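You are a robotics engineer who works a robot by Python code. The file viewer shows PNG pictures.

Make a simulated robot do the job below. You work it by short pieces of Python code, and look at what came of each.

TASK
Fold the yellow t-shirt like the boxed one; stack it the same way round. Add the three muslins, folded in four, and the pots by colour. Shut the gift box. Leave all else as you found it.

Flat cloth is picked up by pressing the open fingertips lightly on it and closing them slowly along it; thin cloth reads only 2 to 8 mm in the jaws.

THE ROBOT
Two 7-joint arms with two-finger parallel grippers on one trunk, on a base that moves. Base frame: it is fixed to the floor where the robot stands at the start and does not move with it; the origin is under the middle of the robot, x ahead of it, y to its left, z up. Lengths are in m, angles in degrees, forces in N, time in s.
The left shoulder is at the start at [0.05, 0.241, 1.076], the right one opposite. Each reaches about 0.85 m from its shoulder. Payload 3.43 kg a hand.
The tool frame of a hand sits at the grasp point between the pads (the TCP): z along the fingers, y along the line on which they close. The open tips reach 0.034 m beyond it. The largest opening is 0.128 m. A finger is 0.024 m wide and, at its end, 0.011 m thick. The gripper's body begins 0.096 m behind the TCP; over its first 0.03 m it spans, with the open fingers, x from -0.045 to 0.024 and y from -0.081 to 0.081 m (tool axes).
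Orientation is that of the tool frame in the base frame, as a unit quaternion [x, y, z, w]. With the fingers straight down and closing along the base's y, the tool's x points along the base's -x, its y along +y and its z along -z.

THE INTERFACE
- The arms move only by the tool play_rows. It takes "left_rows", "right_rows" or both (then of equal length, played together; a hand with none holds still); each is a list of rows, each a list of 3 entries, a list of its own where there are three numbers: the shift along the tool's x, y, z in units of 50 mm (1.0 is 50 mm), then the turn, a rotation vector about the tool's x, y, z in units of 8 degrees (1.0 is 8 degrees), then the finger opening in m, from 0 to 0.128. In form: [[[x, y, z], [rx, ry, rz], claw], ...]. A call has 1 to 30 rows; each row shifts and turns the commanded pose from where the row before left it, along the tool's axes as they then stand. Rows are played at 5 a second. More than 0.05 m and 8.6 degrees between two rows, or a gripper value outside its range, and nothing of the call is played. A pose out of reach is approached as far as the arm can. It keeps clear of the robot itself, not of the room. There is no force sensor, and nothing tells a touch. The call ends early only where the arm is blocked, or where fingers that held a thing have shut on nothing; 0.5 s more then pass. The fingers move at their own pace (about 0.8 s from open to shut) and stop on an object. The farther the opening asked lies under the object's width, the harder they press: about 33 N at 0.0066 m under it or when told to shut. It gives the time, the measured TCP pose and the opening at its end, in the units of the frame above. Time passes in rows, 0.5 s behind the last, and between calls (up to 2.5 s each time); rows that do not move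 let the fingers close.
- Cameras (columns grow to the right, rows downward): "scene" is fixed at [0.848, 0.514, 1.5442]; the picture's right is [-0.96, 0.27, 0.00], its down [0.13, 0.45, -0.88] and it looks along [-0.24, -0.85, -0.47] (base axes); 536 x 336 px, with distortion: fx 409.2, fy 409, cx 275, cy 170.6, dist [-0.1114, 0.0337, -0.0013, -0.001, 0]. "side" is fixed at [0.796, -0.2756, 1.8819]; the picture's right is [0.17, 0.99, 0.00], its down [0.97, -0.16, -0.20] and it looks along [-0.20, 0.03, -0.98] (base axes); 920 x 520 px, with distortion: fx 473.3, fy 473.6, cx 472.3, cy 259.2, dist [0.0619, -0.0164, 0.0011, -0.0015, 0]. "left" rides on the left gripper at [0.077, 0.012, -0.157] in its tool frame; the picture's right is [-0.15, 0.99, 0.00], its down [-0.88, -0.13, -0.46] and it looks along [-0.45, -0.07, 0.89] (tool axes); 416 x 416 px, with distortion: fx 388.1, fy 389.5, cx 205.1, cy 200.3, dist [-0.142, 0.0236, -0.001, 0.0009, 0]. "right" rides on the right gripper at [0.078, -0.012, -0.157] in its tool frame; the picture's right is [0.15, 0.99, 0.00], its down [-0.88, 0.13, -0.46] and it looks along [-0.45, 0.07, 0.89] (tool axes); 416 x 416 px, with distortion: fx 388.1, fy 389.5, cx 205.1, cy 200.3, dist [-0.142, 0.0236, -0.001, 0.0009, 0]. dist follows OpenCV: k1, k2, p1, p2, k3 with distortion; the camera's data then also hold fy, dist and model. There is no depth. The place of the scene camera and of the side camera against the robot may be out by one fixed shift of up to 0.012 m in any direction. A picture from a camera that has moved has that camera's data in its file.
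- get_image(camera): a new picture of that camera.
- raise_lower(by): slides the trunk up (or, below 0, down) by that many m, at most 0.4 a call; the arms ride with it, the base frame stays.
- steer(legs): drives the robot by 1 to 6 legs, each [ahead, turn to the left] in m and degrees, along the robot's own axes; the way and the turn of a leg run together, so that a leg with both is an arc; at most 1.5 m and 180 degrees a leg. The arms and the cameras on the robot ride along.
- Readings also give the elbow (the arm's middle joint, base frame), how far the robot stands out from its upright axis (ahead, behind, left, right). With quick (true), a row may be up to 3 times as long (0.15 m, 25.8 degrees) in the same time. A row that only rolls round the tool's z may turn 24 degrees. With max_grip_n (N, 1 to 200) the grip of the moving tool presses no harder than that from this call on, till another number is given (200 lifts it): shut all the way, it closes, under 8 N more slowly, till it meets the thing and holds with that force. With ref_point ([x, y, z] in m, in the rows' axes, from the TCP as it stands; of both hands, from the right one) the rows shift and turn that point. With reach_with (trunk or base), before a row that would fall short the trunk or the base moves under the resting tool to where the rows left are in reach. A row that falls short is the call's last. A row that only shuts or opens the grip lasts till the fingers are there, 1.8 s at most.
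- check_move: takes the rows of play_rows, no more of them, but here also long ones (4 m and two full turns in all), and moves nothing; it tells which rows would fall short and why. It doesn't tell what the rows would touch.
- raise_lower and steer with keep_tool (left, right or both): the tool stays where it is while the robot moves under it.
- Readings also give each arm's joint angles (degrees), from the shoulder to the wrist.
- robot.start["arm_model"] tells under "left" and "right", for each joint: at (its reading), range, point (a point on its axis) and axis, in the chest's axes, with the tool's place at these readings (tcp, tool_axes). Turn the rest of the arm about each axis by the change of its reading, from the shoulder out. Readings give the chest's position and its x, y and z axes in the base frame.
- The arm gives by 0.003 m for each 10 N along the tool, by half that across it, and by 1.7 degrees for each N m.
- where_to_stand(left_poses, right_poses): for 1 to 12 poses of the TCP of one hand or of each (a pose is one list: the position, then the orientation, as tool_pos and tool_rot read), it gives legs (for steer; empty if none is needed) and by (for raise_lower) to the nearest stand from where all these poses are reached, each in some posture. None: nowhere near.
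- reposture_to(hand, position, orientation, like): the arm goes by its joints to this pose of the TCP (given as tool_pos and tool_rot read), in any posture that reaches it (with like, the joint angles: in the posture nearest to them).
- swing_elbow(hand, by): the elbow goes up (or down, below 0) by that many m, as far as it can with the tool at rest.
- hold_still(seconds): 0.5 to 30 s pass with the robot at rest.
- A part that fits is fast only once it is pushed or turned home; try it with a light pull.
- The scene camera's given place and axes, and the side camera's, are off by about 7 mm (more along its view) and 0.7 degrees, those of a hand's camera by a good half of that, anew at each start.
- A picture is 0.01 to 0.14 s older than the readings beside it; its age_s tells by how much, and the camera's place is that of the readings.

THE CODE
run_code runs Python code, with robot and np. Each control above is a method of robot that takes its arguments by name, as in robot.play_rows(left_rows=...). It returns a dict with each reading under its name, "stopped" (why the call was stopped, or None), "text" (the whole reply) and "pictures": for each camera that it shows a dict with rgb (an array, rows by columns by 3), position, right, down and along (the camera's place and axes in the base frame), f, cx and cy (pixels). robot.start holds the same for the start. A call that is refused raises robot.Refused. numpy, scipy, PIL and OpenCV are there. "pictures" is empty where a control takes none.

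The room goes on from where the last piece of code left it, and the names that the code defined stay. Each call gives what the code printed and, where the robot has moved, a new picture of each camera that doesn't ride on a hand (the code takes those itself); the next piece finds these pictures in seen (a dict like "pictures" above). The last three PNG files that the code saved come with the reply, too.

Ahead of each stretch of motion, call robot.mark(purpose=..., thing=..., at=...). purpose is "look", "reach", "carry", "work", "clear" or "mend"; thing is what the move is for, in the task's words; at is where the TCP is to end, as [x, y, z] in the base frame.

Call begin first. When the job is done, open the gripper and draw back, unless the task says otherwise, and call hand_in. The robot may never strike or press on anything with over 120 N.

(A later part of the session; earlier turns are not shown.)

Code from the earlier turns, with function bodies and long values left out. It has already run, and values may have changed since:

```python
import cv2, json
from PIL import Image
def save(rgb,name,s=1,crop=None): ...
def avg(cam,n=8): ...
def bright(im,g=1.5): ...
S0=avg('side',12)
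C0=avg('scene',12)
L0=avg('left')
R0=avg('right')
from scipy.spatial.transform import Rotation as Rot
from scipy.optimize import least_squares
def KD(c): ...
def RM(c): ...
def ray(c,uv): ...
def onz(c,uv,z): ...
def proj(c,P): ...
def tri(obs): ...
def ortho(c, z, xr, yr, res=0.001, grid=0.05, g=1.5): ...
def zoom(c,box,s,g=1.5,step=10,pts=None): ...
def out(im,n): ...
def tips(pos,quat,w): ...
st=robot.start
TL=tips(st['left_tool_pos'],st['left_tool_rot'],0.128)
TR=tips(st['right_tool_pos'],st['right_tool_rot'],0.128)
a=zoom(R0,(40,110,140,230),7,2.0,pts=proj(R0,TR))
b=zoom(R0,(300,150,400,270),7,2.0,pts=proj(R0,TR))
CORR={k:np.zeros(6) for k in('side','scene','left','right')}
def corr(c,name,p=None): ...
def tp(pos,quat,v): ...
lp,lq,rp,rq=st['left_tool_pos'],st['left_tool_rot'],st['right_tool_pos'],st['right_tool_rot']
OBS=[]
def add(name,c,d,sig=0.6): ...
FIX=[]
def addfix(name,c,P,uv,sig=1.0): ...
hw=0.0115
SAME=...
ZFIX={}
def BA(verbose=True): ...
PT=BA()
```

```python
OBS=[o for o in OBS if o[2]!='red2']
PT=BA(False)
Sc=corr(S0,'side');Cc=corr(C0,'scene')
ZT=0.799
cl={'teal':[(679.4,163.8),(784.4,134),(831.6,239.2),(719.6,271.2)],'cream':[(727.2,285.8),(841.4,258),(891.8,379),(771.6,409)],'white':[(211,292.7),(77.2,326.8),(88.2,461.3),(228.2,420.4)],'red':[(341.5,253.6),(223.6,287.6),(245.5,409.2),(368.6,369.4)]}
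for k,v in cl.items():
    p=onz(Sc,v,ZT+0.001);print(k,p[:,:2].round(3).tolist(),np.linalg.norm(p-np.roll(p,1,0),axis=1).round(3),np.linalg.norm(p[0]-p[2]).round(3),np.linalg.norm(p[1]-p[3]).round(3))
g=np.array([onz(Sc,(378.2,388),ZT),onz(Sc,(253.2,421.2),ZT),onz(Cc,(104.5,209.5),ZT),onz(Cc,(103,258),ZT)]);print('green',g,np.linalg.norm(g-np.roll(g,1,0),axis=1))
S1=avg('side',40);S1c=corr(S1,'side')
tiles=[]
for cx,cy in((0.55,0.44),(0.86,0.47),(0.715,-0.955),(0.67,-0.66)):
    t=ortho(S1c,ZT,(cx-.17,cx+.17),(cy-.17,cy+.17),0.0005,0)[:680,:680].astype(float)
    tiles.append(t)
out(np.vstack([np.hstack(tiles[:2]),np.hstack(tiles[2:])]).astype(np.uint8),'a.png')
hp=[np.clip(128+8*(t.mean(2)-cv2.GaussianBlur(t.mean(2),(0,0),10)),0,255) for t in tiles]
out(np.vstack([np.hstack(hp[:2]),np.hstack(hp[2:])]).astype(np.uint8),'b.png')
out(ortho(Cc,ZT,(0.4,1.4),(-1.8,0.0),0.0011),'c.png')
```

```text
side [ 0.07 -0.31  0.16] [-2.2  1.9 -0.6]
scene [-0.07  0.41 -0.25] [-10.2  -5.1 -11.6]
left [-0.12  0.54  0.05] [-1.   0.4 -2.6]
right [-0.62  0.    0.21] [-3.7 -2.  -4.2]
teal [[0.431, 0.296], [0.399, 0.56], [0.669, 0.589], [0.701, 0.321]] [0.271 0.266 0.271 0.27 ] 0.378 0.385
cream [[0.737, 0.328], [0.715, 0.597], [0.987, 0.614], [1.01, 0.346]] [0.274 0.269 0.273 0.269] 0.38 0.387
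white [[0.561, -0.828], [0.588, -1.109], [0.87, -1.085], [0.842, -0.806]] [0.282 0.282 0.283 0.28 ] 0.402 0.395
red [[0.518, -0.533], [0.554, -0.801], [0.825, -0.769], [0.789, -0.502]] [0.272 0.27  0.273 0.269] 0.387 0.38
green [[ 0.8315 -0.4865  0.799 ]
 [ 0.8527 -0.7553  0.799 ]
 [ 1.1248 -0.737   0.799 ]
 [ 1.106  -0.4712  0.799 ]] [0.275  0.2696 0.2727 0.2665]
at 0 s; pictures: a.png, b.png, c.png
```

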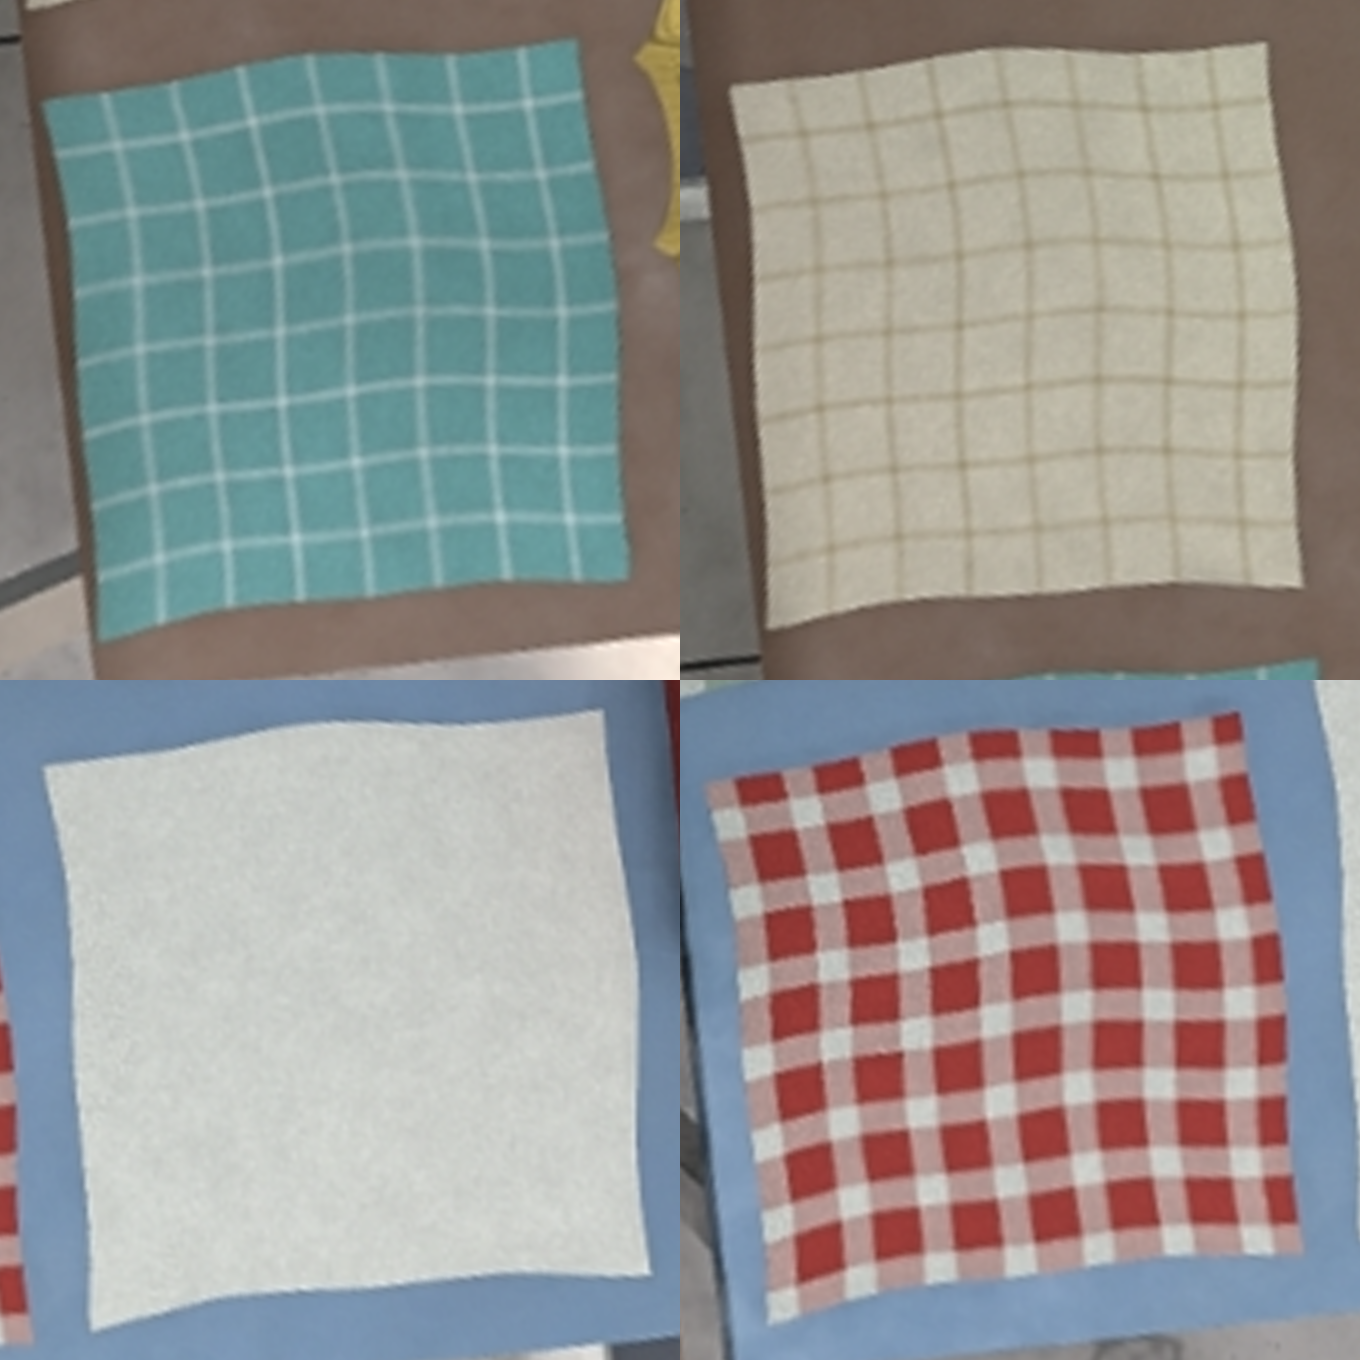

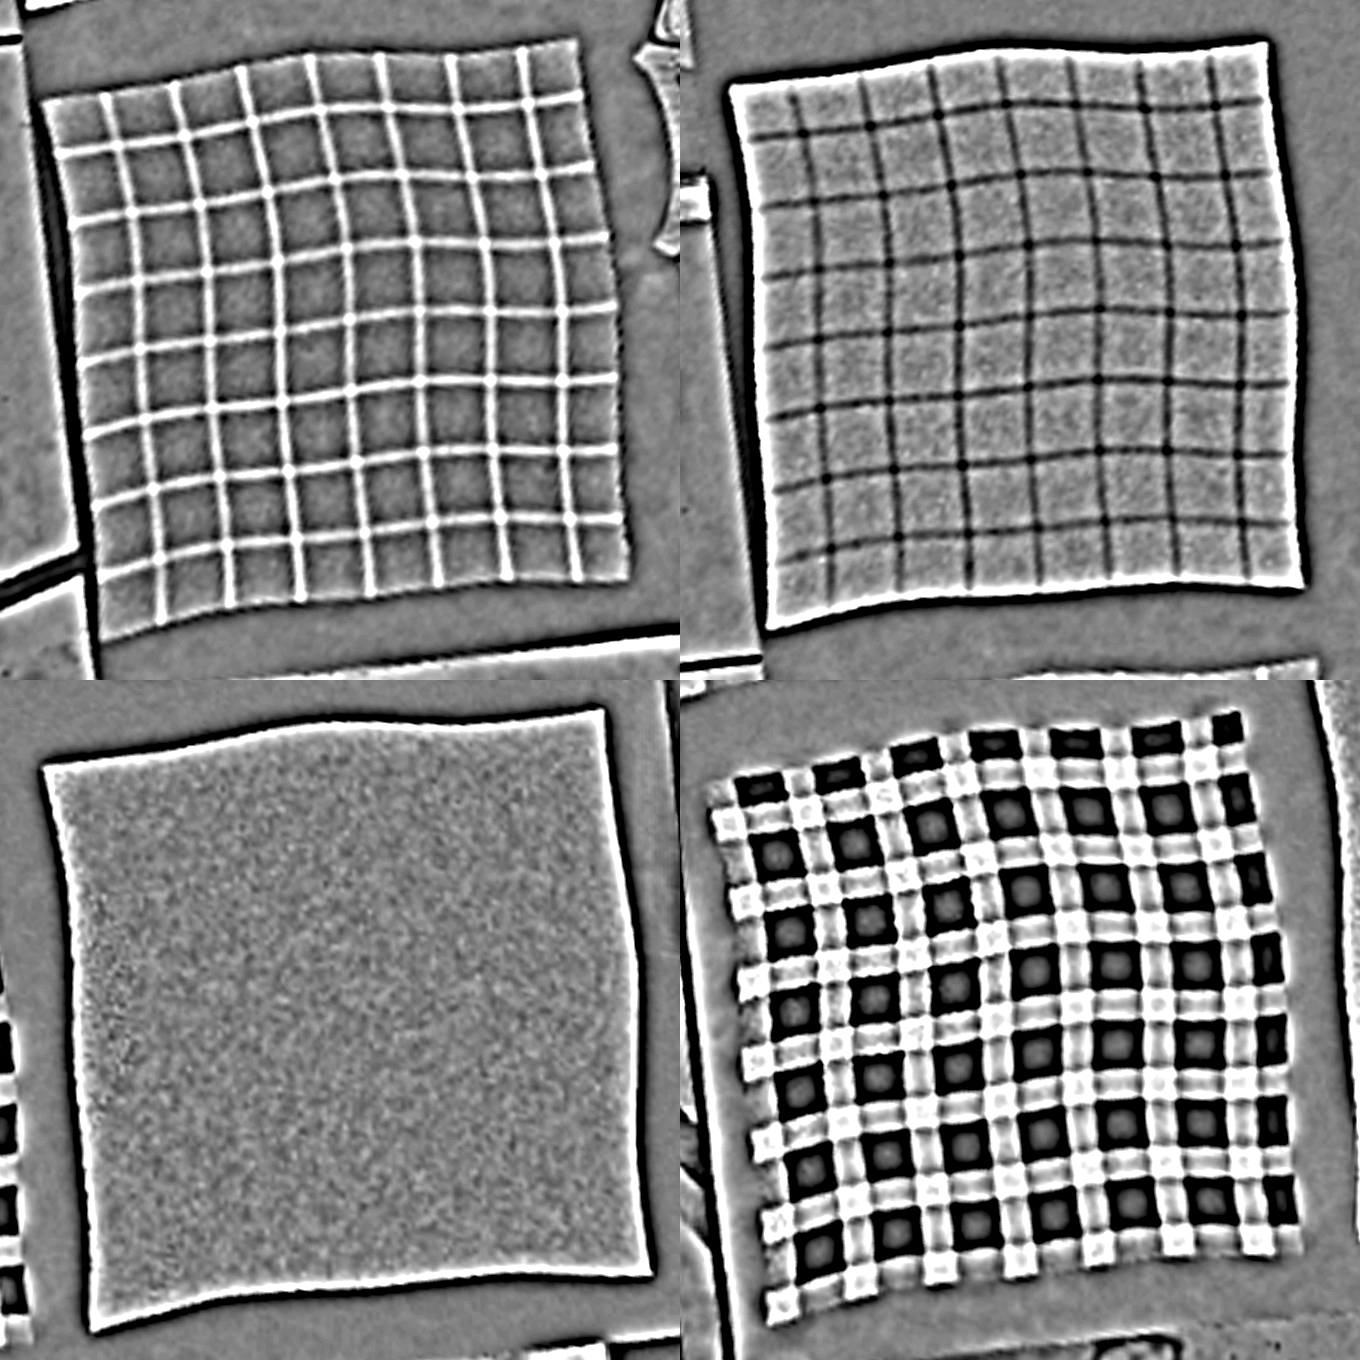

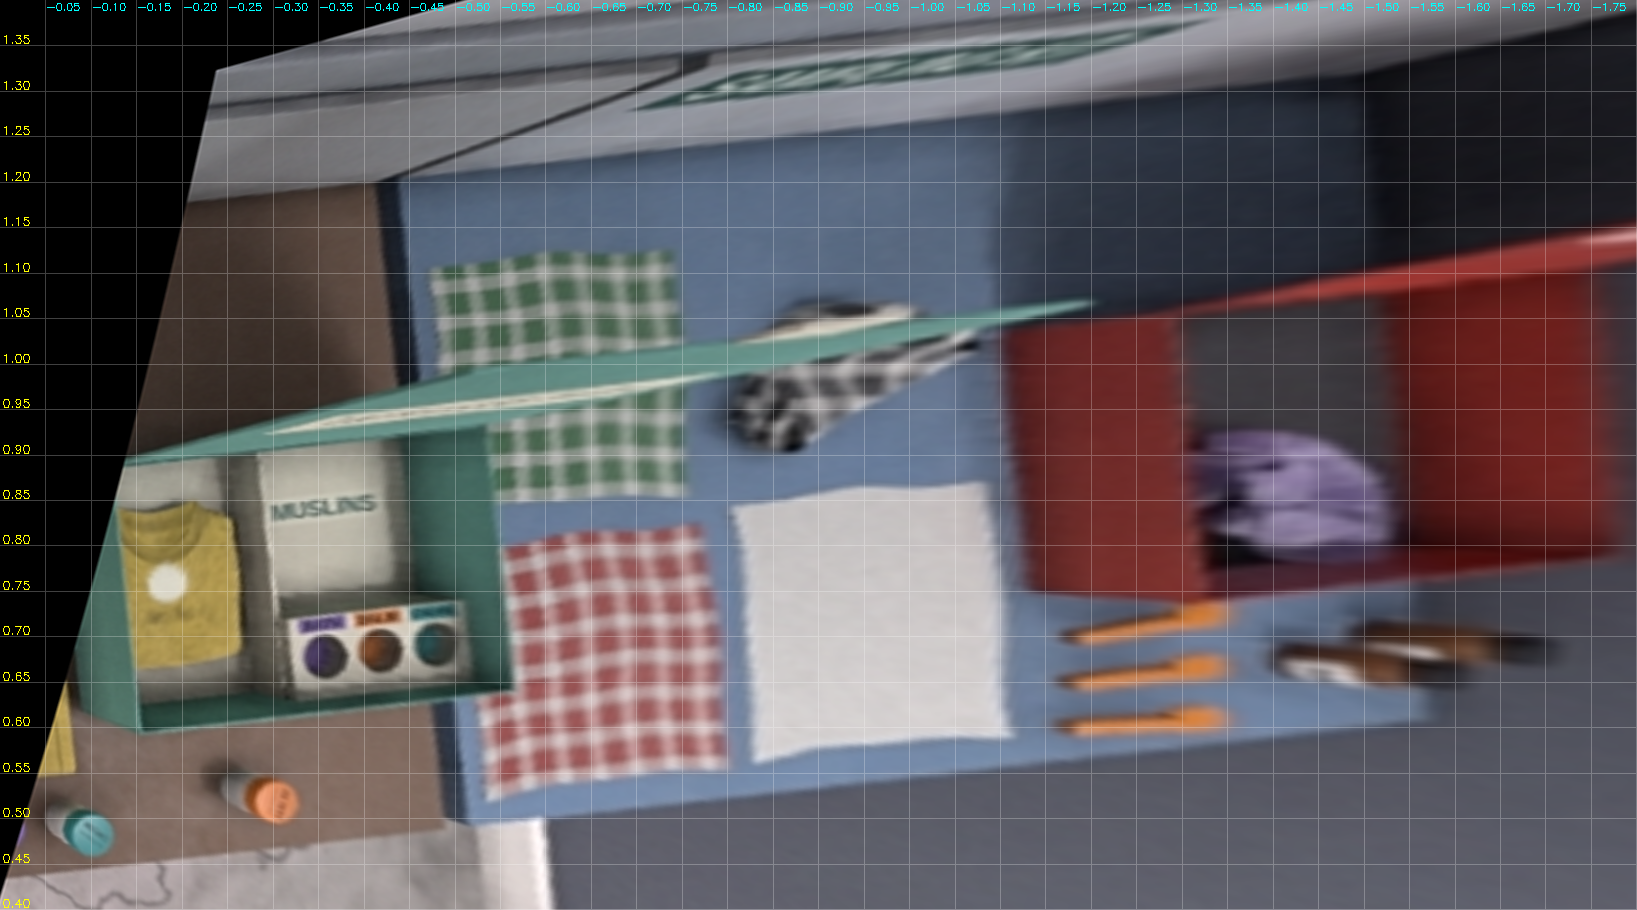

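```python
TH=np.radians(6.2)
RT=Rot.from_euler('z',TH)
def W(u,v=None,z=None):
    p=np.array(u,float) if v is None else np.array([u,v,z],float)
    return RT.apply(p)
def T(p): return RT.inv().apply(np.array(p,float))
def orthoT(c,z,ur,vr,res=0.0005,grid=0.05,g=1.5,pts=None):
    us=np.arange(ur[1],ur[0],-res);vs=np.arange(vr[1],vr[0],-res)
    V,U=np.meshgrid(vs,us)
    uv=proj(c,W(np.c_[U.ravel(),V.ravel(),np.full(U.size,z)])).astype(np.float32)
    im=cv2.remap(bright(c['rgb'],g),uv[:,0].reshape(U.shape),uv[:,1].reshape(U.shape),cv2.INTER_CUBIC)
    if grid:
        ov=im.copy()
        gu=np.arange(np.ceil(ur[0]/grid-1e-6)*grid,ur[1],grid);gv=np.arange(np.ceil(vr[0]/grid-1e-6)*grid,vr[1],grid)
        for x in gu: r=int(round((ur[1]-x)/res));cv2.line(ov,(0,r),(im.shape[1],r),(255,255,255),1)
        for y in gv: r=int(round((vr[1]-y)/res));cv2.line(ov,(r,0),(r,im.shape[0]),(255,255,255),1)
        im=cv2.addWeighted(im,0.75,ov,0.25,0)
        for x in gu: r=int(round((ur[1]-x)/res));cv2.putText(im,'%.2f'%x,(2,r-2),0,0.4,(255,255,0),1)
        for y in gv: r=int(round((vr[1]-y)/res));cv2.putText(im,'%.2f'%y,(r+1,10),0,0.4,(0,255,255),1)
    if pts is not None:
        for p in pts: cv2.drawMarker(im,(int((vr[1]-p[1])/res),int((ur[1]-p[0])/res)),(255,0,0),cv2.MARKER_CROSS,11,1)
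    return im
for k,v in PT.items(): print(k,T(v))
out(orthoT(S1c,0.802,(0.40,0.95),(-0.30,0.35),0.0005),'a.png')
out(orthoT(S1c,0.818,(0.55,0.92),(-0.58,-0.1),0.0005),'b.png')
print('lidL',tri([(Sc,(632.4,423)),(Cc,(142.5,238.8))]),T(onz(Sc,(632.4,423),1.137)),T(onz(Sc,(579.6,380),0.8695)),T(onz(Sc,(402,435),0.8695)))
print('tab',[T(onz(Sc,p,1.15)) for p in((491,464.4),(529.8,452),(532.8,460.4),(492.8,473.4))])
# robot front
print('belly',onz(Cc,(483,265),0.80),onz(Sc,(520,70),0.80),onz(Sc,(520,70),0.70),onz(Sc,(520,70),0.9))
print('knee',onz(Sc,(482,168),0.4),onz(Sc,(482,168),0.5),onz(Sc,(482,168),0.6))
out(zoom(C0,(400,0,536,336),4,1.6),'c.png')
```

```text
armF [0.8074 0.0641 0.8023]
armN [0.5381 0.0658 0.8011]
bNL [ 0.6044 -0.1571  0.8693]
bNLb [ 0.6055 -0.156   0.7992]
bNR [ 0.6049 -0.5331  0.8693]
bc [ 0.4316 -0.5397  0.7985]
bluec [ 0.4321 -0.567   0.7969]
dot [0.6721 0.1255 0.8005]
dotb [ 0.7383 -0.2459  0.8177]
gr1 [ 0.7663 -0.8431  0.7987]
hem [ 0.5392 -0.1393  0.8009]
ho [ 0.6499 -0.4394  0.8394]
hp [ 0.6496 -0.3818  0.8394]
ht [ 0.6504 -0.4971  0.8394]
lidR [ 0.9223 -0.5331  1.1374]
po [ 0.5038 -0.3178  0.8362]
pp [ 0.5065 -0.0333  0.8361]
pt [ 0.4899 -0.1248  0.8361]
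redc [ 0.4584 -0.5863  0.7987]
sl1 [0.5022 0.049  0.803 ]
sl2 [0.4556 0.1217 0.8018]
trL [ 0.6919 -0.3465  0.8393]
trR [ 0.6932 -0.5297  0.8399]
w1 [ 0.4677 -0.8847  0.7987]
w2 [ 0.4648 -1.167   0.7986]
w3 [ 0.7479 -1.1734  0.7986]
w4 [ 0.7499 -0.8928  0.7986]
lidL (array([ 0.9324, -0.0562,  1.142 ]), [array([0.3, 0.9]), array([ 0.8, -0. ])]) [ 0.9206 -0.1551  1.137 ] [ 0.8702 -0.1563  0.8695] [ 0.8746 -0.5343  0.8695]
tab [array([ 0.9168, -0.3733,  1.15  ]), array([ 0.916 , -0.3147,  1.15  ]), array([ 0.9279, -0.3139,  1.15  ]), array([ 0.9288, -0.3741,  1.15  ])]
belly [ 0.0835 -0.147   0.8   ] [ 0.1212 -0.0371  0.8   ] [ 0.0587 -0.0149  0.7   ] [ 0.1837 -0.0594  0.9   ]
knee [ 0.2016 -0.1375  0.4   ] [ 0.2418 -0.147   0.5   ] [ 0.282  -0.1565  0.6   ]
at 0 s; pictures: a.png, b.png, c.png
```

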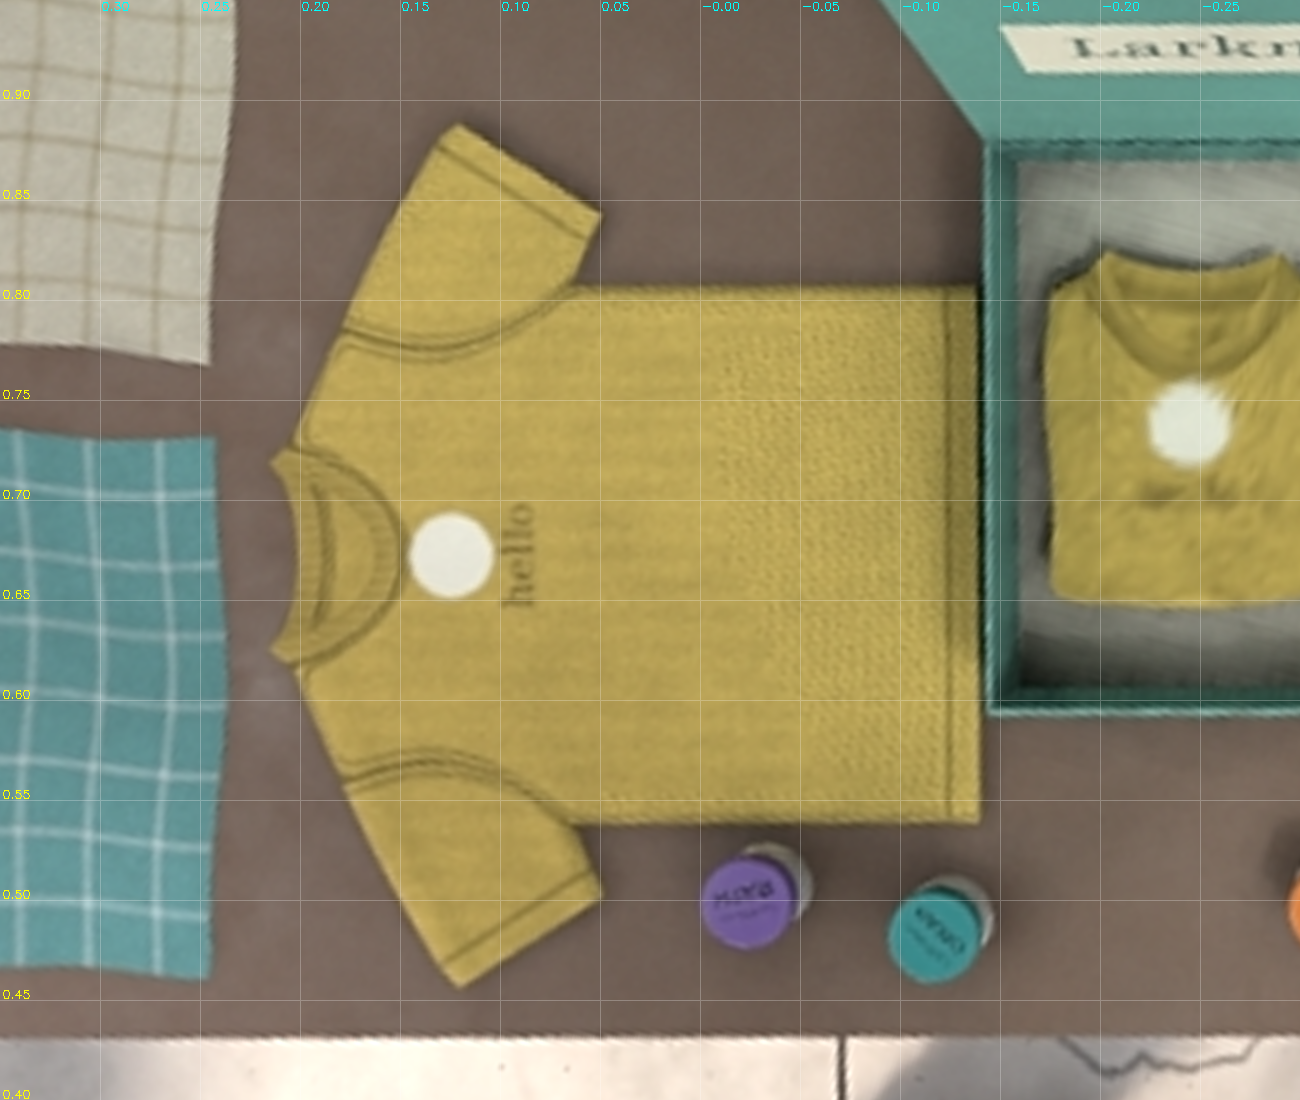

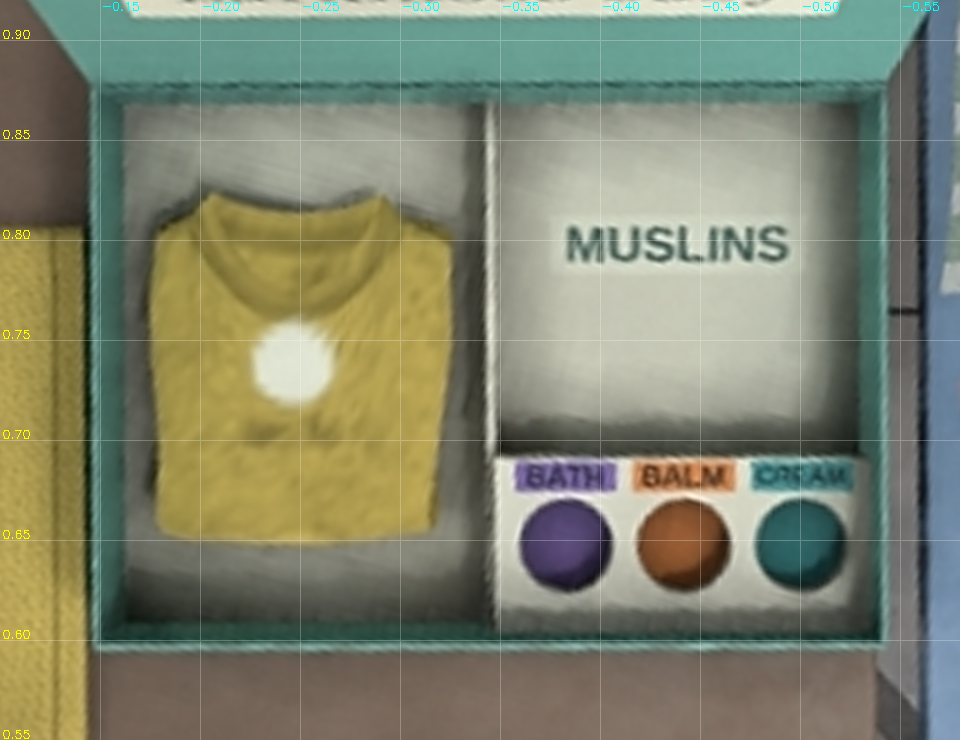

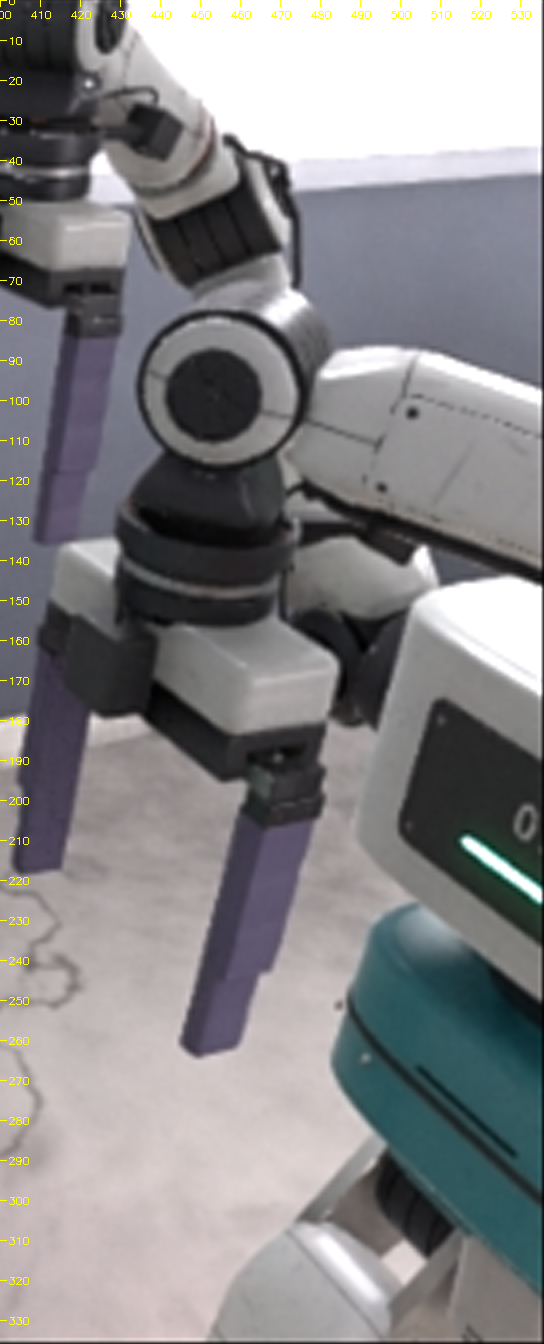

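```python
AM=st['arm_model']
def FKc(h,q,full=False):
    m=AM[h];Rm=np.eye(3);t=np.zeros(3);pts=[];axs=[]
    for i in range(7):
        a=np.array(m['axis'][i]);a=a/np.linalg.norm(a);p=np.array(m['point'][i])
        pts.append(Rm@p+t);axs.append(Rm@a)
        Ri=Rot.from_rotvec(a*np.radians(q[i]-m['at'][i])).as_matrix()
        t=Rm@(p-Ri@p)+t;Rm=Rm@Ri
    P_=Rm@np.array(m['tcp'])+t;A=Rm@np.array(m['tool_axes']).T
    return (P_,A,np.array(pts),np.array(axs)) if full else (P_,A)
def ori(yaw,lean=0,ldir=0):
    # tool orientation in table frame. yaw: azimuth of tool x (camera side). lean: hand body leans toward azimuth ldir
    y=np.radians(yaw);x=np.array([np.cos(y),np.sin(y),0]);z=np.array([0,0,-1.])
    R0_=Rot.from_matrix(np.c_[x,np.cross(z,x),z]);d=np.radians(ldir)
    return Rot.from_rotvec(np.array([-np.sin(d),np.cos(d),0])*np.radians(lean))*R0_
def IK(h,pT,RTo,stand,q0,w=0.002):
    # stand: u,v,heading(table frame),chest z
    Rc=Rot.from_euler('z',stand[2],degrees=True);pc=Rc.inv().apply(np.array(pT)-np.array([stand[0],stand[1],stand[3]]));Ac=(Rc.inv()*RTo).as_matrix()
    rg=np.array(AM[h]['range']);mid=rg.mean(1);hr=(rg[:,1]-rg[:,0])/2
    def f(q):
        P_,A=FKc(h,q)
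        return np.r_[(P_-pc)*100,Rot.from_matrix(A@Ac.T).as_rotvec()*30,0.3*((q-mid)/hr)**5,w*(q-q0)]
    s=least_squares(f,np.clip(q0,rg[:,0]+.5,rg[:,1]-.5),bounds=(rg[:,0],rg[:,1]))
    P_,A,pts,_=FKc(h,s.x,True)
    return s.x,np.linalg.norm(P_-pc),Rc.apply(pts[3])+[stand[0],stand[1],stand[3]]
qL=np.array(st['left_joint angles']);qR=np.array(st['right_joint angles'])
for cz in(1.076,1.15,1.22):
    sd=(0.23,0.0,0,cz);print(cz)
    for h,q,p,yw in(('left',qL,(0.746,0.17,0.833),-90),('left',qL,(0.60,0.17,0.833),-90),('left',qL,(0.60,0.17,1.0),-90),('right',qR,(0.746,-0.11,0.833),-90),('right',qR,(0.60,-0.11,0.833),-90),('right',qR,(0.60,-0.11,1.0),-90),('right',qR,(0.73,0.17,0.833),0),('left',qL,(0.7,-0.2,0.85),-90),('right',qR,(0.78,-0.3,0.85),-90)):
        r=IK(h,p,ori(yw),sd,q);print(' ',h,p,yw,r[0].round(0),round(r[1],4),r[2].round(2))
```

```text
1.076
  left (0.746, 0.17, 0.833) -90 [ 105.   31. -113.   87.  -76.   76.  -39.] 0.0 [0.55 0.39 1.14]
  left (0.6, 0.17, 0.833) -90 [ 108.   45. -112.  123.  -84.   75.  -15.] 0.0 [0.5  0.45 1.14]
  left (0.6, 0.17, 1.0) -90 [ 135.   42. -112.  114.  -56.   86.  -25.] 0.0 [0.46 0.43 1.24]
  right (0.746, -0.11, 0.833) -90 [-66. 147.  59.  98. 108. -64. -33.] 0.0478 [ 0.53 -0.4   1.18]
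  right (0.6, -0.11, 0.833) -90 [-66. 147.  63. 120. 101. -68. -10.] 0.0079 [ 0.53 -0.4   1.18]
  right (0.6, -0.11, 1.0) -90 [-53. 147.  78. 110. 122. -88. -16.] 0.0002 [ 0.5  -0.39  1.24]
  right (0.73, 0.17, 0.833) 0 [-66. 147.  41. 108. 164. -15. 172.] 0.2042 [ 0.53 -0.4   1.17]
  left (0.7, -0.2, 0.85) -90 [ 91. -23. -90.  46. -89.  87. -21.] 0.0203 [0.56 0.1  1.08]
  right (0.78, -0.3, 0.85) -90 [-63. 144.  46.  77. 119. -70. -63.] 0.0001 [ 0.52 -0.41  1.18]
1.15
  left (0.746, 0.17, 0.833) -90 [  95.   30. -113.   85.  -83.   71.  -38.] 0.0 [0.56 0.38 1.17]
  left (0.6, 0.17, 0.833) -90 [  94.   44. -111.  120.  -97.   73.  -13.] 0.0 [0.52 0.44 1.16]
  left (0.6, 0.17, 1.0) -90 [ 125.   44. -113.  120.  -67.   80.  -21.] 0.0 [0.48 0.44 1.28]
  right (0.746, -0.11, 0.833) -90 [-66. 147.  48. 102. 105. -51. -32.] 0.0708 [ 0.53 -0.4   1.25]
  right (0.6, -0.11, 0.833) -90 [-66. 147.  49. 122.  94. -53.  -9.] 0.0314 [ 0.53 -0.4   1.25]
  right (0.6, -0.11, 1.0) -90 [-59. 147.  72. 116. 114. -79. -13.] 0.0002 [ 0.51 -0.39  1.29]
  right (0.73, 0.17, 0.833) 0 [-66. 147.  37. 111. 164. -10. 172.] 0.2281 [ 0.53 -0.4   1.24]
  left (0.7, -0.2, 0.85) -90 [ 81. -23. -90.  45. -98.  83. -22.] 0.0217 [0.55 0.1  1.11]
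  right (0.78, -0.3, 0.85) -90 [-66. 147.  35.  79. 123. -56. -64.] 0.0078 [ 0.53 -0.4   1.24]
1.22
  left (0.746, 0.17, 0.833) -90 [  86.   28. -112.   79.  -89.   66.  -38.] 0.0 [0.56 0.37 1.19]
  left (0.6, 0.17, 0.833) -90 [  82.   43. -110.  115. -107.   70.  -13.] 0.0 [0.52 0.44 1.18]
  left (0.6, 0.17, 1.0) -90 [ 113.   44. -113.  123.  -80.   76.  -16.] 0.0 [0.5  0.44 1.3 ]
  right (0.746, -0.11, 0.833) -90 [-66. 147.  40. 105. 102. -41. -31.] 0.1038 [ 0.53 -0.4   1.31]
  right (0.6, -0.11, 0.833) -90 [-66. 147.  38. 123.  87. -41.  -8.] 0.0658 [ 0.53 -0.4   1.31]
  right (0.6, -0.11, 1.0) -90 [-66. 147.  67. 119. 103. -72. -10.] 0.0031 [ 0.53 -0.39  1.32]
  right (0.73, 0.17, 0.833) 0 [-66. 147.  33. 113. 164.  -7. 172.] 0.2594 [ 0.53 -0.4   1.31]
  left (0.7, -0.2, 0.85) -90 [  72.  -23.  -90.   42. -107.   79.  -24.] 0.0265 [0.54 0.1  1.13]
  right (0.78, -0.3, 0.85) -90 [-66. 147.  26.  85. 123. -42. -63.] 0.0392 [ 0.53 -0.4   1.31]
at 0 s; pictures: none, as the robot has not moved
```

```python
def margin(h,q):
    rg=np.array(AM[h]['range']);return np.minimum(q-rg[:,0],rg[:,1]-q).min()
for cz in(1.12,1.18):
  sd=(0.23,-0.02,0,cz);print(cz)
  for h,seeds,poses in(('left',([95,30,-113,85,-83,71,-38],[95,30,-113,85,97,-71,100]),[((0.746,0.17,0.833),-90),((0.746,0.17,0.833),90),((0.60,0.17,1.0),90),((0.62,0.18,0.833),180),((0.62,0.18,0.833),0),((0.68,-0.19,0.87),90)]),
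                    ('right',([95,30,113,85,83,-71,-38],[95,30,113,85,-97,71,100]),[((0.746,-0.11,0.833),-90),((0.60,-0.11,1.0),-90),((0.73,0.18,0.833),0),((0.68,-0.30,0.87),-90),((0.65,-0.49,0.87),180)])):
    for s0 in seeds:
        for p,yw in poses:
            r=IK(h,p,ori(yw),sd,np.array(s0,float));print(' ',h,p,yw,r[0].round(0),round(r[1],4),'m',round(margin(h,r[0])),r[2].round(2))
        print()
def rel_row(p0,R0_,p1,R1,w):
    return [list(R0_.inv().apply(np.array(p1)-p0)/0.05),list(np.degrees((R0_.inv()*R1).as_rotvec())/8),float(w)]
r=robot.check_move(right_rows=[rel_row(np.array(rp),Rot.from_quat(rq),[0.516,-0.11,0.833],ori(-90),0.04)],left_rows=[rel_row(np.array(lp),Rot.from_quat(lq),[0.516,0.17,0.833],ori(-90),0.04)])
print(r['text'])
```

```text
1.12
  left (0.746, 0.17, 0.833) -90 [  93.   35. -104.   87.  -86.   78.  -39.] 0.0 m 37 [0.54 0.38 1.13]
  left (0.746, 0.17, 0.833) 90 [ 121.   20. -147.  113. -100.   40. -172.] 0.0608 m 0 [0.54 0.32 1.26]
  left (0.6, 0.17, 1.0) 90 [  87.   39.  -61.  128.  -78.  115. -172.] 0.0539 m 0 [0.53 0.4  1.12]
  left (0.62, 0.18, 0.833) 180 [  95.   50. -106.  119.  -93.   78. -111.] 0.0 m 25 [0.49 0.45 1.13]
  left (0.62, 0.18, 0.833) 0 [  94.   50. -105.  119.  -93.   79.   69.] 0.0 m 25 [0.49 0.45 1.13]
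  left (0.68, -0.19, 0.87) 90 [  96.  -13. -100.   76.  -90.   78. -172.] 0.0456 m 0 [0.58 0.13 1.15]

  left (0.746, 0.17, 0.833) -90 [  94.   35. -105.   87.   94.  -78.  141.] 0.0 m 31 [0.54 0.38 1.13]
  left (0.746, 0.17, 0.833) 90 [  93.   35. -103.   87.   93.  -79.  -39.] 0.0 m 36 [0.54 0.38 1.13]
  left (0.6, 0.17, 1.0) 90 [ 119.   49. -101.  119.  112.  -91.  -22.] 0.0 m 24 [0.47 0.44 1.22]
  left (0.62, 0.18, 0.833) 180 [  94.   50. -105.  119.   87.  -78.   69.] 0.0 m 25 [0.49 0.45 1.13]
  left (0.62, 0.18, 0.833) 0 [ 112.   40. -147.   86.  146.  -54.  172.] 0.0903 m 0 [0.51 0.41 1.2 ]
  left (0.68, -0.19, 0.87) 90 [ 91. -22. -94.  48.  94. -87. -20.] 0.0002 m 1 [0.56 0.09 1.12]

  right (0.746, -0.11, 0.833) -90 [ 99. -23. 147.  35.  41.  80.  91.] 0.0689 m 0 [ 0.57 -0.15  1.15]
  right (0.6, -0.11, 1.0) -90 [146. -23. 147. 100.  49.  82.  49.] 0.142 m 0 [ 0.46 -0.15  1.35]
  right (0.73, 0.18, 0.833) 0 [  81.  -23.  147.    6. -123.  -77.  172.] 0.1463 m 0 [ 0.56 -0.15  1.06]
  right (0.68, -0.3, 0.87) -90 [129. -23. 147. 103.  56.  52.  41.] 0.0118 m 0 [ 0.52 -0.15  1.29]
  right (0.65, -0.49, 0.87) 180 [159.  32. 147. 111. 164. -29. -30.] 0.0727 m 0 [ 0.39 -0.44  1.35]

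  right (0.746, -0.11, 0.833) -90 [ 99. -23. 147.  35.  41.  80.  91.] 0.0689 m 0 [ 0.57 -0.15  1.15]
  right (0.6, -0.11, 1.0) -90 [146. -23. 147. 100.  49.  82.  49.] 0.142 m 0 [ 0.46 -0.15  1.35]
  right (0.73, 0.18, 0.833) 0 [  81.  -23.  147.    6. -123.  -77.  172.] 0.1463 m 0 [ 0.56 -0.15  1.06]
  right (0.68, -0.3, 0.87) -90 [129. -23. 147. 103.  56.  52.  41.] 0.0118 m 0 [ 0.52 -0.15  1.29]
  right (0.65, -0.49, 0.87) 180 [121.  -4. 129.  97.  57.  55. 109.] 0.0 m 18 [ 0.55 -0.26  1.27]

1.18
  left (0.746, 0.17, 0.833) -90 [  86.   34. -104.   84.  -92.   73.  -40.] 0.0 m 42 [0.55 0.38 1.16]
  left (0.746, 0.17, 0.833) 90 [ 112.   20. -147.  108. -104.   38. -172.] 0.053 m 0 [0.56 0.32 1.27]
  left (0.6, 0.17, 1.0) 90 [  78.   39.  -63.  131.  -88.  115. -172.] 0.0553 m 0 [0.53 0.4  1.13]
  left (0.62, 0.18, 0.833) 180 [  86.   48. -107.  115. -101.   73. -111.] 0.0 m 29 [0.5  0.44 1.16]
  left (0.62, 0.18, 0.833) 0 [  83.   49. -103.  115. -102.   75.   69.] 0.0 m 29 [0.5  0.44 1.15]
  left (0.68, -0.19, 0.87) 90 [  94.  -16. -109.   74.  -90.   69. -172.] 0.043 m 0 [0.57 0.12 1.19]

  left (0.746, 0.17, 0.833) -90 [  85.   34. -103.   84.   87.  -74.  140.] 0.0 m 32 [0.55 0.38 1.15]
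  left (0.746, 0.17, 0.833) 90 [  86.   34. -104.   84.   88.  -73.  -40.] 0.0 m 42 [0.55 0.38 1.16]
  left (0.6, 0.17, 1.0) 90 [ 110.   50. -102.  122.  103.  -86.  -19.] 0.0 m 22 [0.48 0.45 1.25]
  left (0.62, 0.18, 0.833) 180 [  85.   49. -106.  115.   78.  -74.   69.] 0.0 m 29 [0.5  0.44 1.16]
  left (0.62, 0.18, 0.833) 0 [ 104.   40. -147.   85.  145.  -45.  172.] 0.0831 m 0 [0.52 0.41 1.22]
  left (0.68, -0.19, 0.87) 90 [ 82. -23. -94.  46.  85. -84. -21.] 0.0002 m 0 [0.55 0.08 1.14]

  right (0.746, -0.11, 0.833) -90 [ 92. -23. 147.  34.  40.  73.  92.] 0.0628 m 0 [ 0.57 -0.15  1.17]
  right (0.6, -0.11, 1.0) -90 [139. -23. 147. 107.  56.  73.  40.] 0.1435 m 0 [ 0.48 -0.15  1.39]
  right (0.73, 0.18, 0.833) 0 [  74.  -23.  147.    5. -124.  -70.  172.] 0.1348 m 0 [ 0.55 -0.15  1.08]
  right (0.68, -0.3, 0.87) -90 [120. -23. 147. 102.  64.  47.  36.] 0.0103 m 0 [ 0.54 -0.15  1.31]
  right (0.65, -0.49, 0.87) 180 [154.  37. 147. 112. 164. -21. -33.] 0.0847 m 0 [ 0.4  -0.46  1.39]

  right (0.746, -0.11, 0.833) -90 [ 92. -23. 147.  34.  40.  73.  92.] 0.0628 m 0 [ 0.57 -0.15  1.17]
  right (0.6, -0.11, 1.0) -90 [139. -23. 147. 106.  56.  73.  40.] 0.1435 m 0 [ 0.48 -0.15  1.39]
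  right (0.73, 0.18, 0.833) 0 [  74.  -23.  147.    5. -124.  -70.  172.] 0.1348 m 0 [ 0.55 -0.15  1.08]
  right (0.68, -0.3, 0.87) -90 [120. -23. 147. 102.  64.  47.  37.] 0.0103 m 0 [ 0.54 -0.15  1.31]
  right (0.65, -0.49, 0.87) 180 [112.  -3. 130.  95.  67.  52. 104.] 0.0 m 17 [ 0.57 -0.26  1.28]

right hand would fall short: row 1 (row 1: joint 1, 2 at its end (1 is at the shoulder); short by 0.116 m and 22.0 degrees; another posture of the arm reaches the last pose; with reach_with the robot looks for a place from which the rows are in reach)
at 0 s; pictures: scene, side
```

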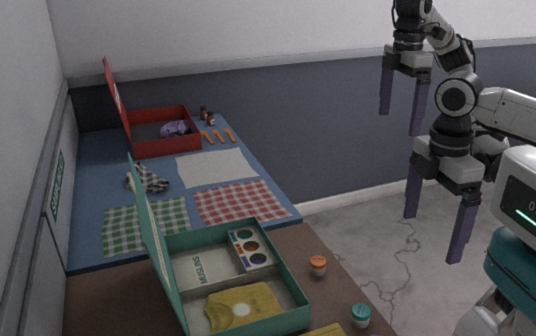

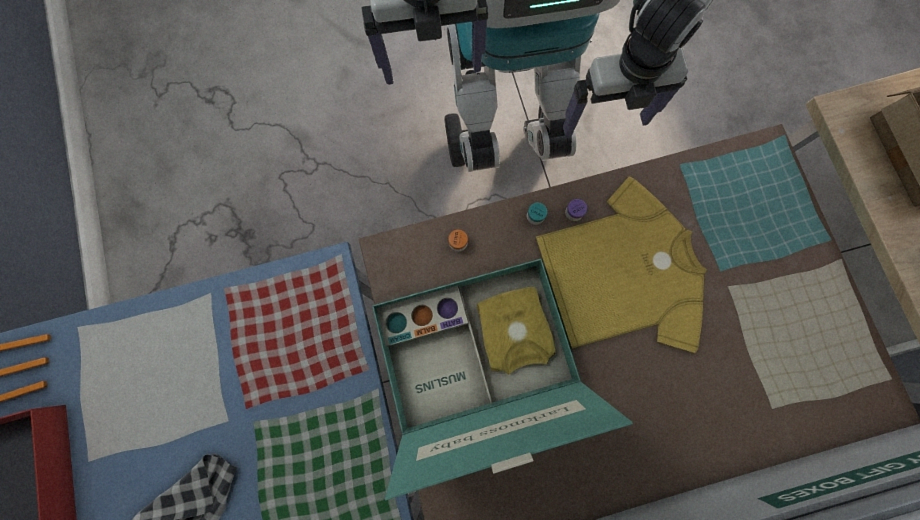

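```python
sd=(0.225,-0.012,0,1.076)
for h,seeds,poses in(('left',([100,35,-105,87,94,-78,-39],),[((0.746,0.17,1.02),90),((0.746,0.17,0.833),90),((0.60,0.17,1.0),90),((0.62,0.18,0.833),180),((0.68,-0.19,0.87),90)]),
                    ('right',([100,35,-105,87,94,-78,-39],[100,35,-105,87,-86,78,39],[100,35,-105,87,-94,78,-39],[100,35,-105,87,86,-78,39]),[((0.746,-0.11,1.02),-90),((0.746,-0.11,0.833),-90),((0.73,0.18,0.833),0),((0.68,-0.30,0.87),-90),((0.65,-0.49,0.87),180)])):
    for s0 in seeds:
        for p,yw in poses:
            r=IK(h,p,ori(yw),sd,np.array(s0,float));print(' ',h,p,yw,r[0].round(0),round(r[1],4),'m',round(margin(h,r[0])),r[2].round(2))
        print()
from scipy.interpolate import PchipInterpolator, CubicHermiteSpline
CMD={}   # commanded pose in table frame: p, R, w
LAST=st
def meas(r,h): return T(r[h+'_tool_pos']),RT.inv()*Rot.from_quat(r[h+'_tool_rot']),r[h+'_gripper_width']
def sync(r,hs=('left','right')):
    global LAST;LAST=r
    for h in hs:
        p,R_,w=meas(r,h);CMD[h]=[p,R_,CMD[h][2] if h in CMD else 0.128]
sync(st)
def show(r):
    global LAST;LAST=r
    print('t',r['time_s'],'stopped',r['stopped'],'base',r['robot x, y, heading'],'chest z',r['chest position'][2])
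    for h in('left','right'):
        p,R_,w=meas(r,h);print(' ',h,p,'err mm',((p-CMD[h][0])*1000).round(1),'rot err',np.degrees((R_*CMD[h][1].inv()).as_rotvec()).round(1),'w',w,'q',np.round(r[h+'_joint angles']).astype(int))
def track(h,wps,n=None,start=None):
    # wps: (row index, pos or None, Rot or None, width or None); smooth, starts and ends at rest
    p,R_,w=start or CMD[h];ts=[0];ps=[np.array(p)];rs=[np.zeros(3)];ws=[w];Rl=R_
    for t,pp,RR,ww in wps:
        ts.append(t);ps.append(ps[-1] if pp is None else np.array(pp,float));Rl=Rl if RR is None else RR
        rs.append((Rl*R_.inv()).as_rotvec());ws.append(ws[-1] if ww is None else ww)
    ts=np.array(ts,float);Y=np.c_[np.array(ps),np.array(rs)]
    D=PchipInterpolator(ts,Y).derivative()(ts);D[0]=0;D[-1]=0
    sp=CubicHermiteSpline(ts,Y,D);n=n or int(ts[-1]);o=[]
    for k in range(1,n+1):
        y=sp(min(k,ts[-1]));o.append((y[:3],Rot.from_rotvec(y[3:])*R_,float(np.interp(k,ts,ws))))
    return o
def torows(h,tr):
    p,R_,w=CMD[h];rows=[]
    for p1,R1,w1 in tr:
        rows.append(rel_row(p,R_,p1,R1,min(max(w1,0),0.128)));p,R_=p1,R1
    return rows
def play(left=None,right=None,check=False,**kw):
    trs={h:t for h,t in(('left',left),('right',right)) if t is not None}
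    n=max(len(t) for t in trs.values())
    trs={h:t+[t[-1]]*(n-len(t)) for h,t in trs.items()}
    for h,t in trs.items():
        rr=torows(h,t);ms=max(np.linalg.norm(x[0]) for x in rr);mr=max(np.linalg.norm(x[1]) for x in rr)
        if check: print(h,'rows',n,'max step',round(ms,2),'max turn',round(mr,2))
        else: assert ms<=1.0 and mr<=1.07,(h,ms,mr)
    if check:
        k=max(1,int(np.ceil(n/30)))
        r=robot.check_move(**{h+'_rows':torows(h,t[::-1][::k][::-1]) for h,t in trs.items()});print(r['text']);return r
    for i in range(0,n,30):
        r=robot.play_rows(**{h+'_rows':torows(h,t[i:i+30]) for h,t in trs.items()},**kw)
        for h,t in trs.items(): CMD[h]=list(t[i:i+30][-1])
        if r['stopped']:
            print('STOPPED',r['text']);show(r);sync(r);return r
    show(r);return r
def mark(purpose,thing,atT): robot.mark(purpose=purpose,thing=thing,at=[float(x) for x in W(atT)])
def snap(cam,n=6): return corr(avg(cam,n),cam)
```

```text
left (0.746, 0.17, 1.02) 90 [ 121.   29. -107.   75.  116.  -96.  -46.] 0.0 m 19 [0.52 0.36 1.22]
  left (0.746, 0.17, 0.833) 90 [  97.   34. -102.   86.   97.  -82.  -40.] 0.0 m 33 [0.54 0.39 1.11]
  left (0.6, 0.17, 1.0) 90 [ 127.   45. -103.  114.  119.  -93.  -24.] 0.0 m 22 [0.46 0.44 1.21]
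  left (0.62, 0.18, 0.833) 180 [ 101.   49. -104.  118.   93.  -82.   68.] 0.0 m 26 [0.49 0.45 1.11]
  left (0.68, -0.19, 0.87) 90 [ 94. -23. -90.  46.  94. -91. -21.] 0.0044 m 0 [0.55 0.09 1.1 ]

  right (0.746, -0.11, 1.02) -90 [ 119.   17. -105.   69.  118.  -95.  -40.] 0.0 m 20 [ 0.54 -0.33  1.22]
  right (0.746, -0.11, 0.833) -90 [  97.   22. -102.   80.   98.  -82.  -33.] 0.0 m 33 [ 0.57 -0.35  1.11]
  right (0.73, 0.18, 0.833) 0 [  89.  -23.  -90.   40.   89.  -86. -117.] 0.0263 m 0 [ 0.55 -0.11  1.07]
  right (0.68, -0.3, 0.87) -90 [ 105.   57. -104.  104.   98.  -87.  -44.] 0.0 m 28 [ 0.46 -0.5   1.12]
  right (0.65, -0.49, 0.87) 180 [ 105.   78. -102.   94.   93.  -92.   16.] 0.0 m 23 [ 0.36 -0.55  1.09]

  right (0.746, -0.11, 1.02) -90 [ 124.   16. -113.   69.  -56.   91.  137.] 0.0 m 24 [ 0.53 -0.32  1.24]
  right (0.746, -0.11, 0.833) -90 [ 101.   21. -107.   80.  -78.   78.  147.] 0.0 m 25 [ 0.57 -0.35  1.12]
  right (0.73, 0.18, 0.833) 0 [ 89. -23. -90.  40. -91.  86.  63.] 0.0263 m 0 [ 0.55 -0.11  1.07]
  right (0.68, -0.3, 0.87) -90 [ 107.   56. -106.  104.  -81.   86.  136.] 0.0 m 29 [ 0.46 -0.5   1.13]
  right (0.65, -0.49, 0.87) 180 [ 103.   78. -100.   94.  -87.   93. -164.] 0.0 m 8 [ 0.36 -0.55  1.09]

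  right (0.746, -0.11, 1.02) -90 [  95.   20.  -65.  100.  -87.  115. -172.] 0.1023 m 0 [ 0.57 -0.34  1.11]
  right (0.746, -0.11, 0.833) -90 [ 119.   15. -132.  109.  -90.   50. -172.] 0.0623 m 0 [ 0.55 -0.32  1.21]
  right (0.73, 0.18, 0.833) 0 [ 89. -23. -90.  40. -91.  86.  63.] 0.0263 m 0 [ 0.55 -0.11  1.07]
  right (0.68, -0.3, 0.87) -90 [ 134.   36. -147.  131. -101.   53. -172.] 0.0864 m 0 [ 0.47 -0.42  1.24]
  right (0.65, -0.49, 0.87) 180 [ 103.   78. -100.   94.  -87.   93. -164.] 0.0 m 8 [ 0.36 -0.55  1.09]

  right (0.746, -0.11, 1.02) -90 [ 118.   18. -102.   69.  116.  -96.  -40.] 0.0 m 19 [ 0.54 -0.33  1.21]
  right (0.746, -0.11, 0.833) -90 [  96.   22. -100.   80.   97.  -83.  -33.] 0.0 m 32 [ 0.57 -0.35  1.1 ]
  right (0.73, 0.18, 0.833) 0 [  89.  -23.  -90.   40.   89.  -86. -117.] 0.0263 m 0 [ 0.55 -0.11  1.07]
  right (0.68, -0.3, 0.87) -90 [ 104.   57. -103.  104.   97.  -87.  -44.] 0.0 m 28 [ 0.46 -0.5   1.12]
  right (0.65, -0.49, 0.87) 180 [ 104.   78. -101.   94.   93.  -92.   16.] 0.0 m 23 [ 0.36 -0.55  1.09]
at 0 s; pictures: none, as the robot has not moved
```

```python
qLt=np.array([121,29,-107,75,116,-96,-46.]);qRt=np.array([119,17,-105,69,118,-95,-40.])
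for h,q0,q1 in(('left',qL,qLt),('right',qR,qRt)):
    print(h,[ (FKc(h,q0+(q1-q0)*s)[0]+[0,0,1.076]).round(2).tolist() for s in np.linspace(0,1,7)])
robot.mark(purpose='reach',thing='yellow t-shirt',at=[0.521,0.182,1.02])
try:
    r=robot.reposture_to(hand='left',position=[0.521,0.182,1.02],orientation=list(ori(90).as_quat()),like=list(qLt));sync(r);show(r)
except robot.Refused as e: print('refused',e)
```

```text
left [[0.44, 0.03, 1.14], [0.45, -0.11, 1.19], [0.52, -0.15, 1.3], [0.64, -0.07, 1.35], [0.72, 0.05, 1.26], [0.68, 0.14, 1.11], [0.52, 0.18, 1.02]]
right [[0.35, -0.26, 1.24], [0.33, -0.43, 1.22], [0.34, -0.51, 1.12], [0.41, -0.45, 1.02], [0.48, -0.31, 0.99], [0.51, -0.16, 0.99], [0.52, -0.1, 1.02]]
t 5.5 stopped None base [0.0001, -0.0011, 0.0] chest z 1.0766
  left [0.5379 0.125  1.0196] err mm [0. 0. 0.] rot err [0. 0. 0.] w 0.1281 q [ 119   29 -104   75  114  -98  -46]
  right [ 0.3226 -0.3013  1.2376] err mm [0. 0. 0.] rot err [0. 0. 0.] w 0.1281 q [ -13  147   48   78  145 -115   33]
at 5 s; pictures: scene, side
```

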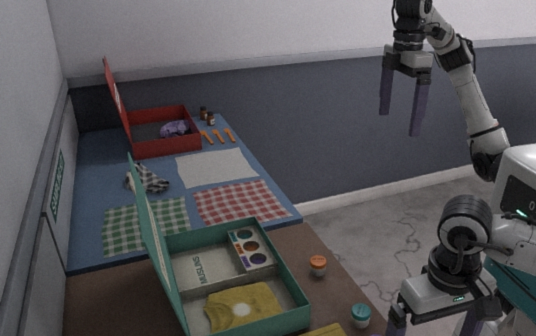

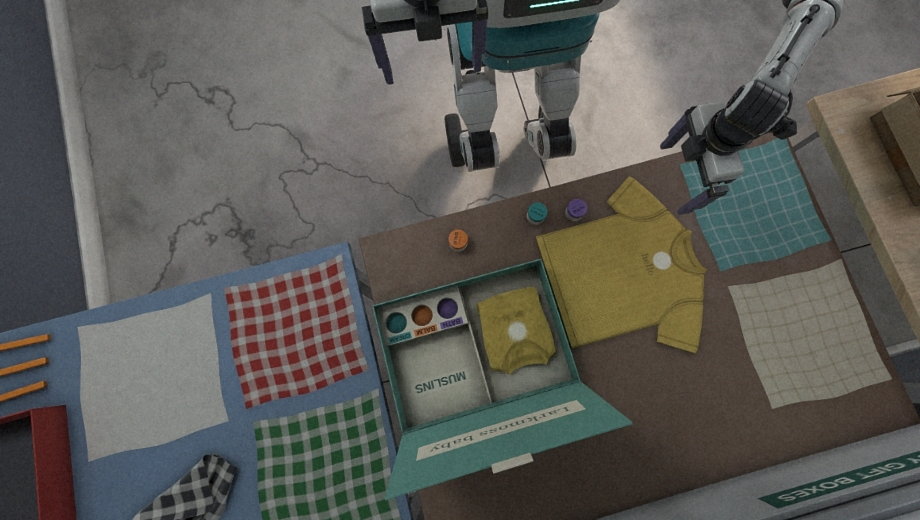

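```python
robot.mark(purpose='reach',thing='yellow t-shirt',at=[0.521,-0.098,1.02])
try:
    r=robot.reposture_to(hand='right',position=[0.521,-0.098,1.02],orientation=list(ori(-90).as_quat()),like=list(qRt));sync(r);show(r)
except robot.Refused as e: print('refused',e)
print(r['stands out'])
L1=avg('left');R1=avg('right');S2=avg('side');C2=avg('scene');ST2=r
out(np.hstack([zoom(L1,(0,0,416,300),2.2,step=20),zoom(R1,(0,0,416,300),2.2,step=20)]),'a.png')
```

```text
t 11.8 stopped None base [0.0001, -0.0011, 0.0] chest z 1.0764
  left [0.5377 0.1247 1.02  ] err mm [0. 0. 0.] rot err [0. 0. 0.] w 0.1281 q [ 119   29 -104   75  114  -98  -46]
  right [ 0.5071 -0.1538  1.02  ] err mm [0. 0. 0.] rot err [0. 0. 0.] w 0.1281 q [ 118   18 -101   70  116  -97  -39]
[0.6, 0.28, 0.45, 0.39]
at 12 s; pictures: scene, side, a.png
```

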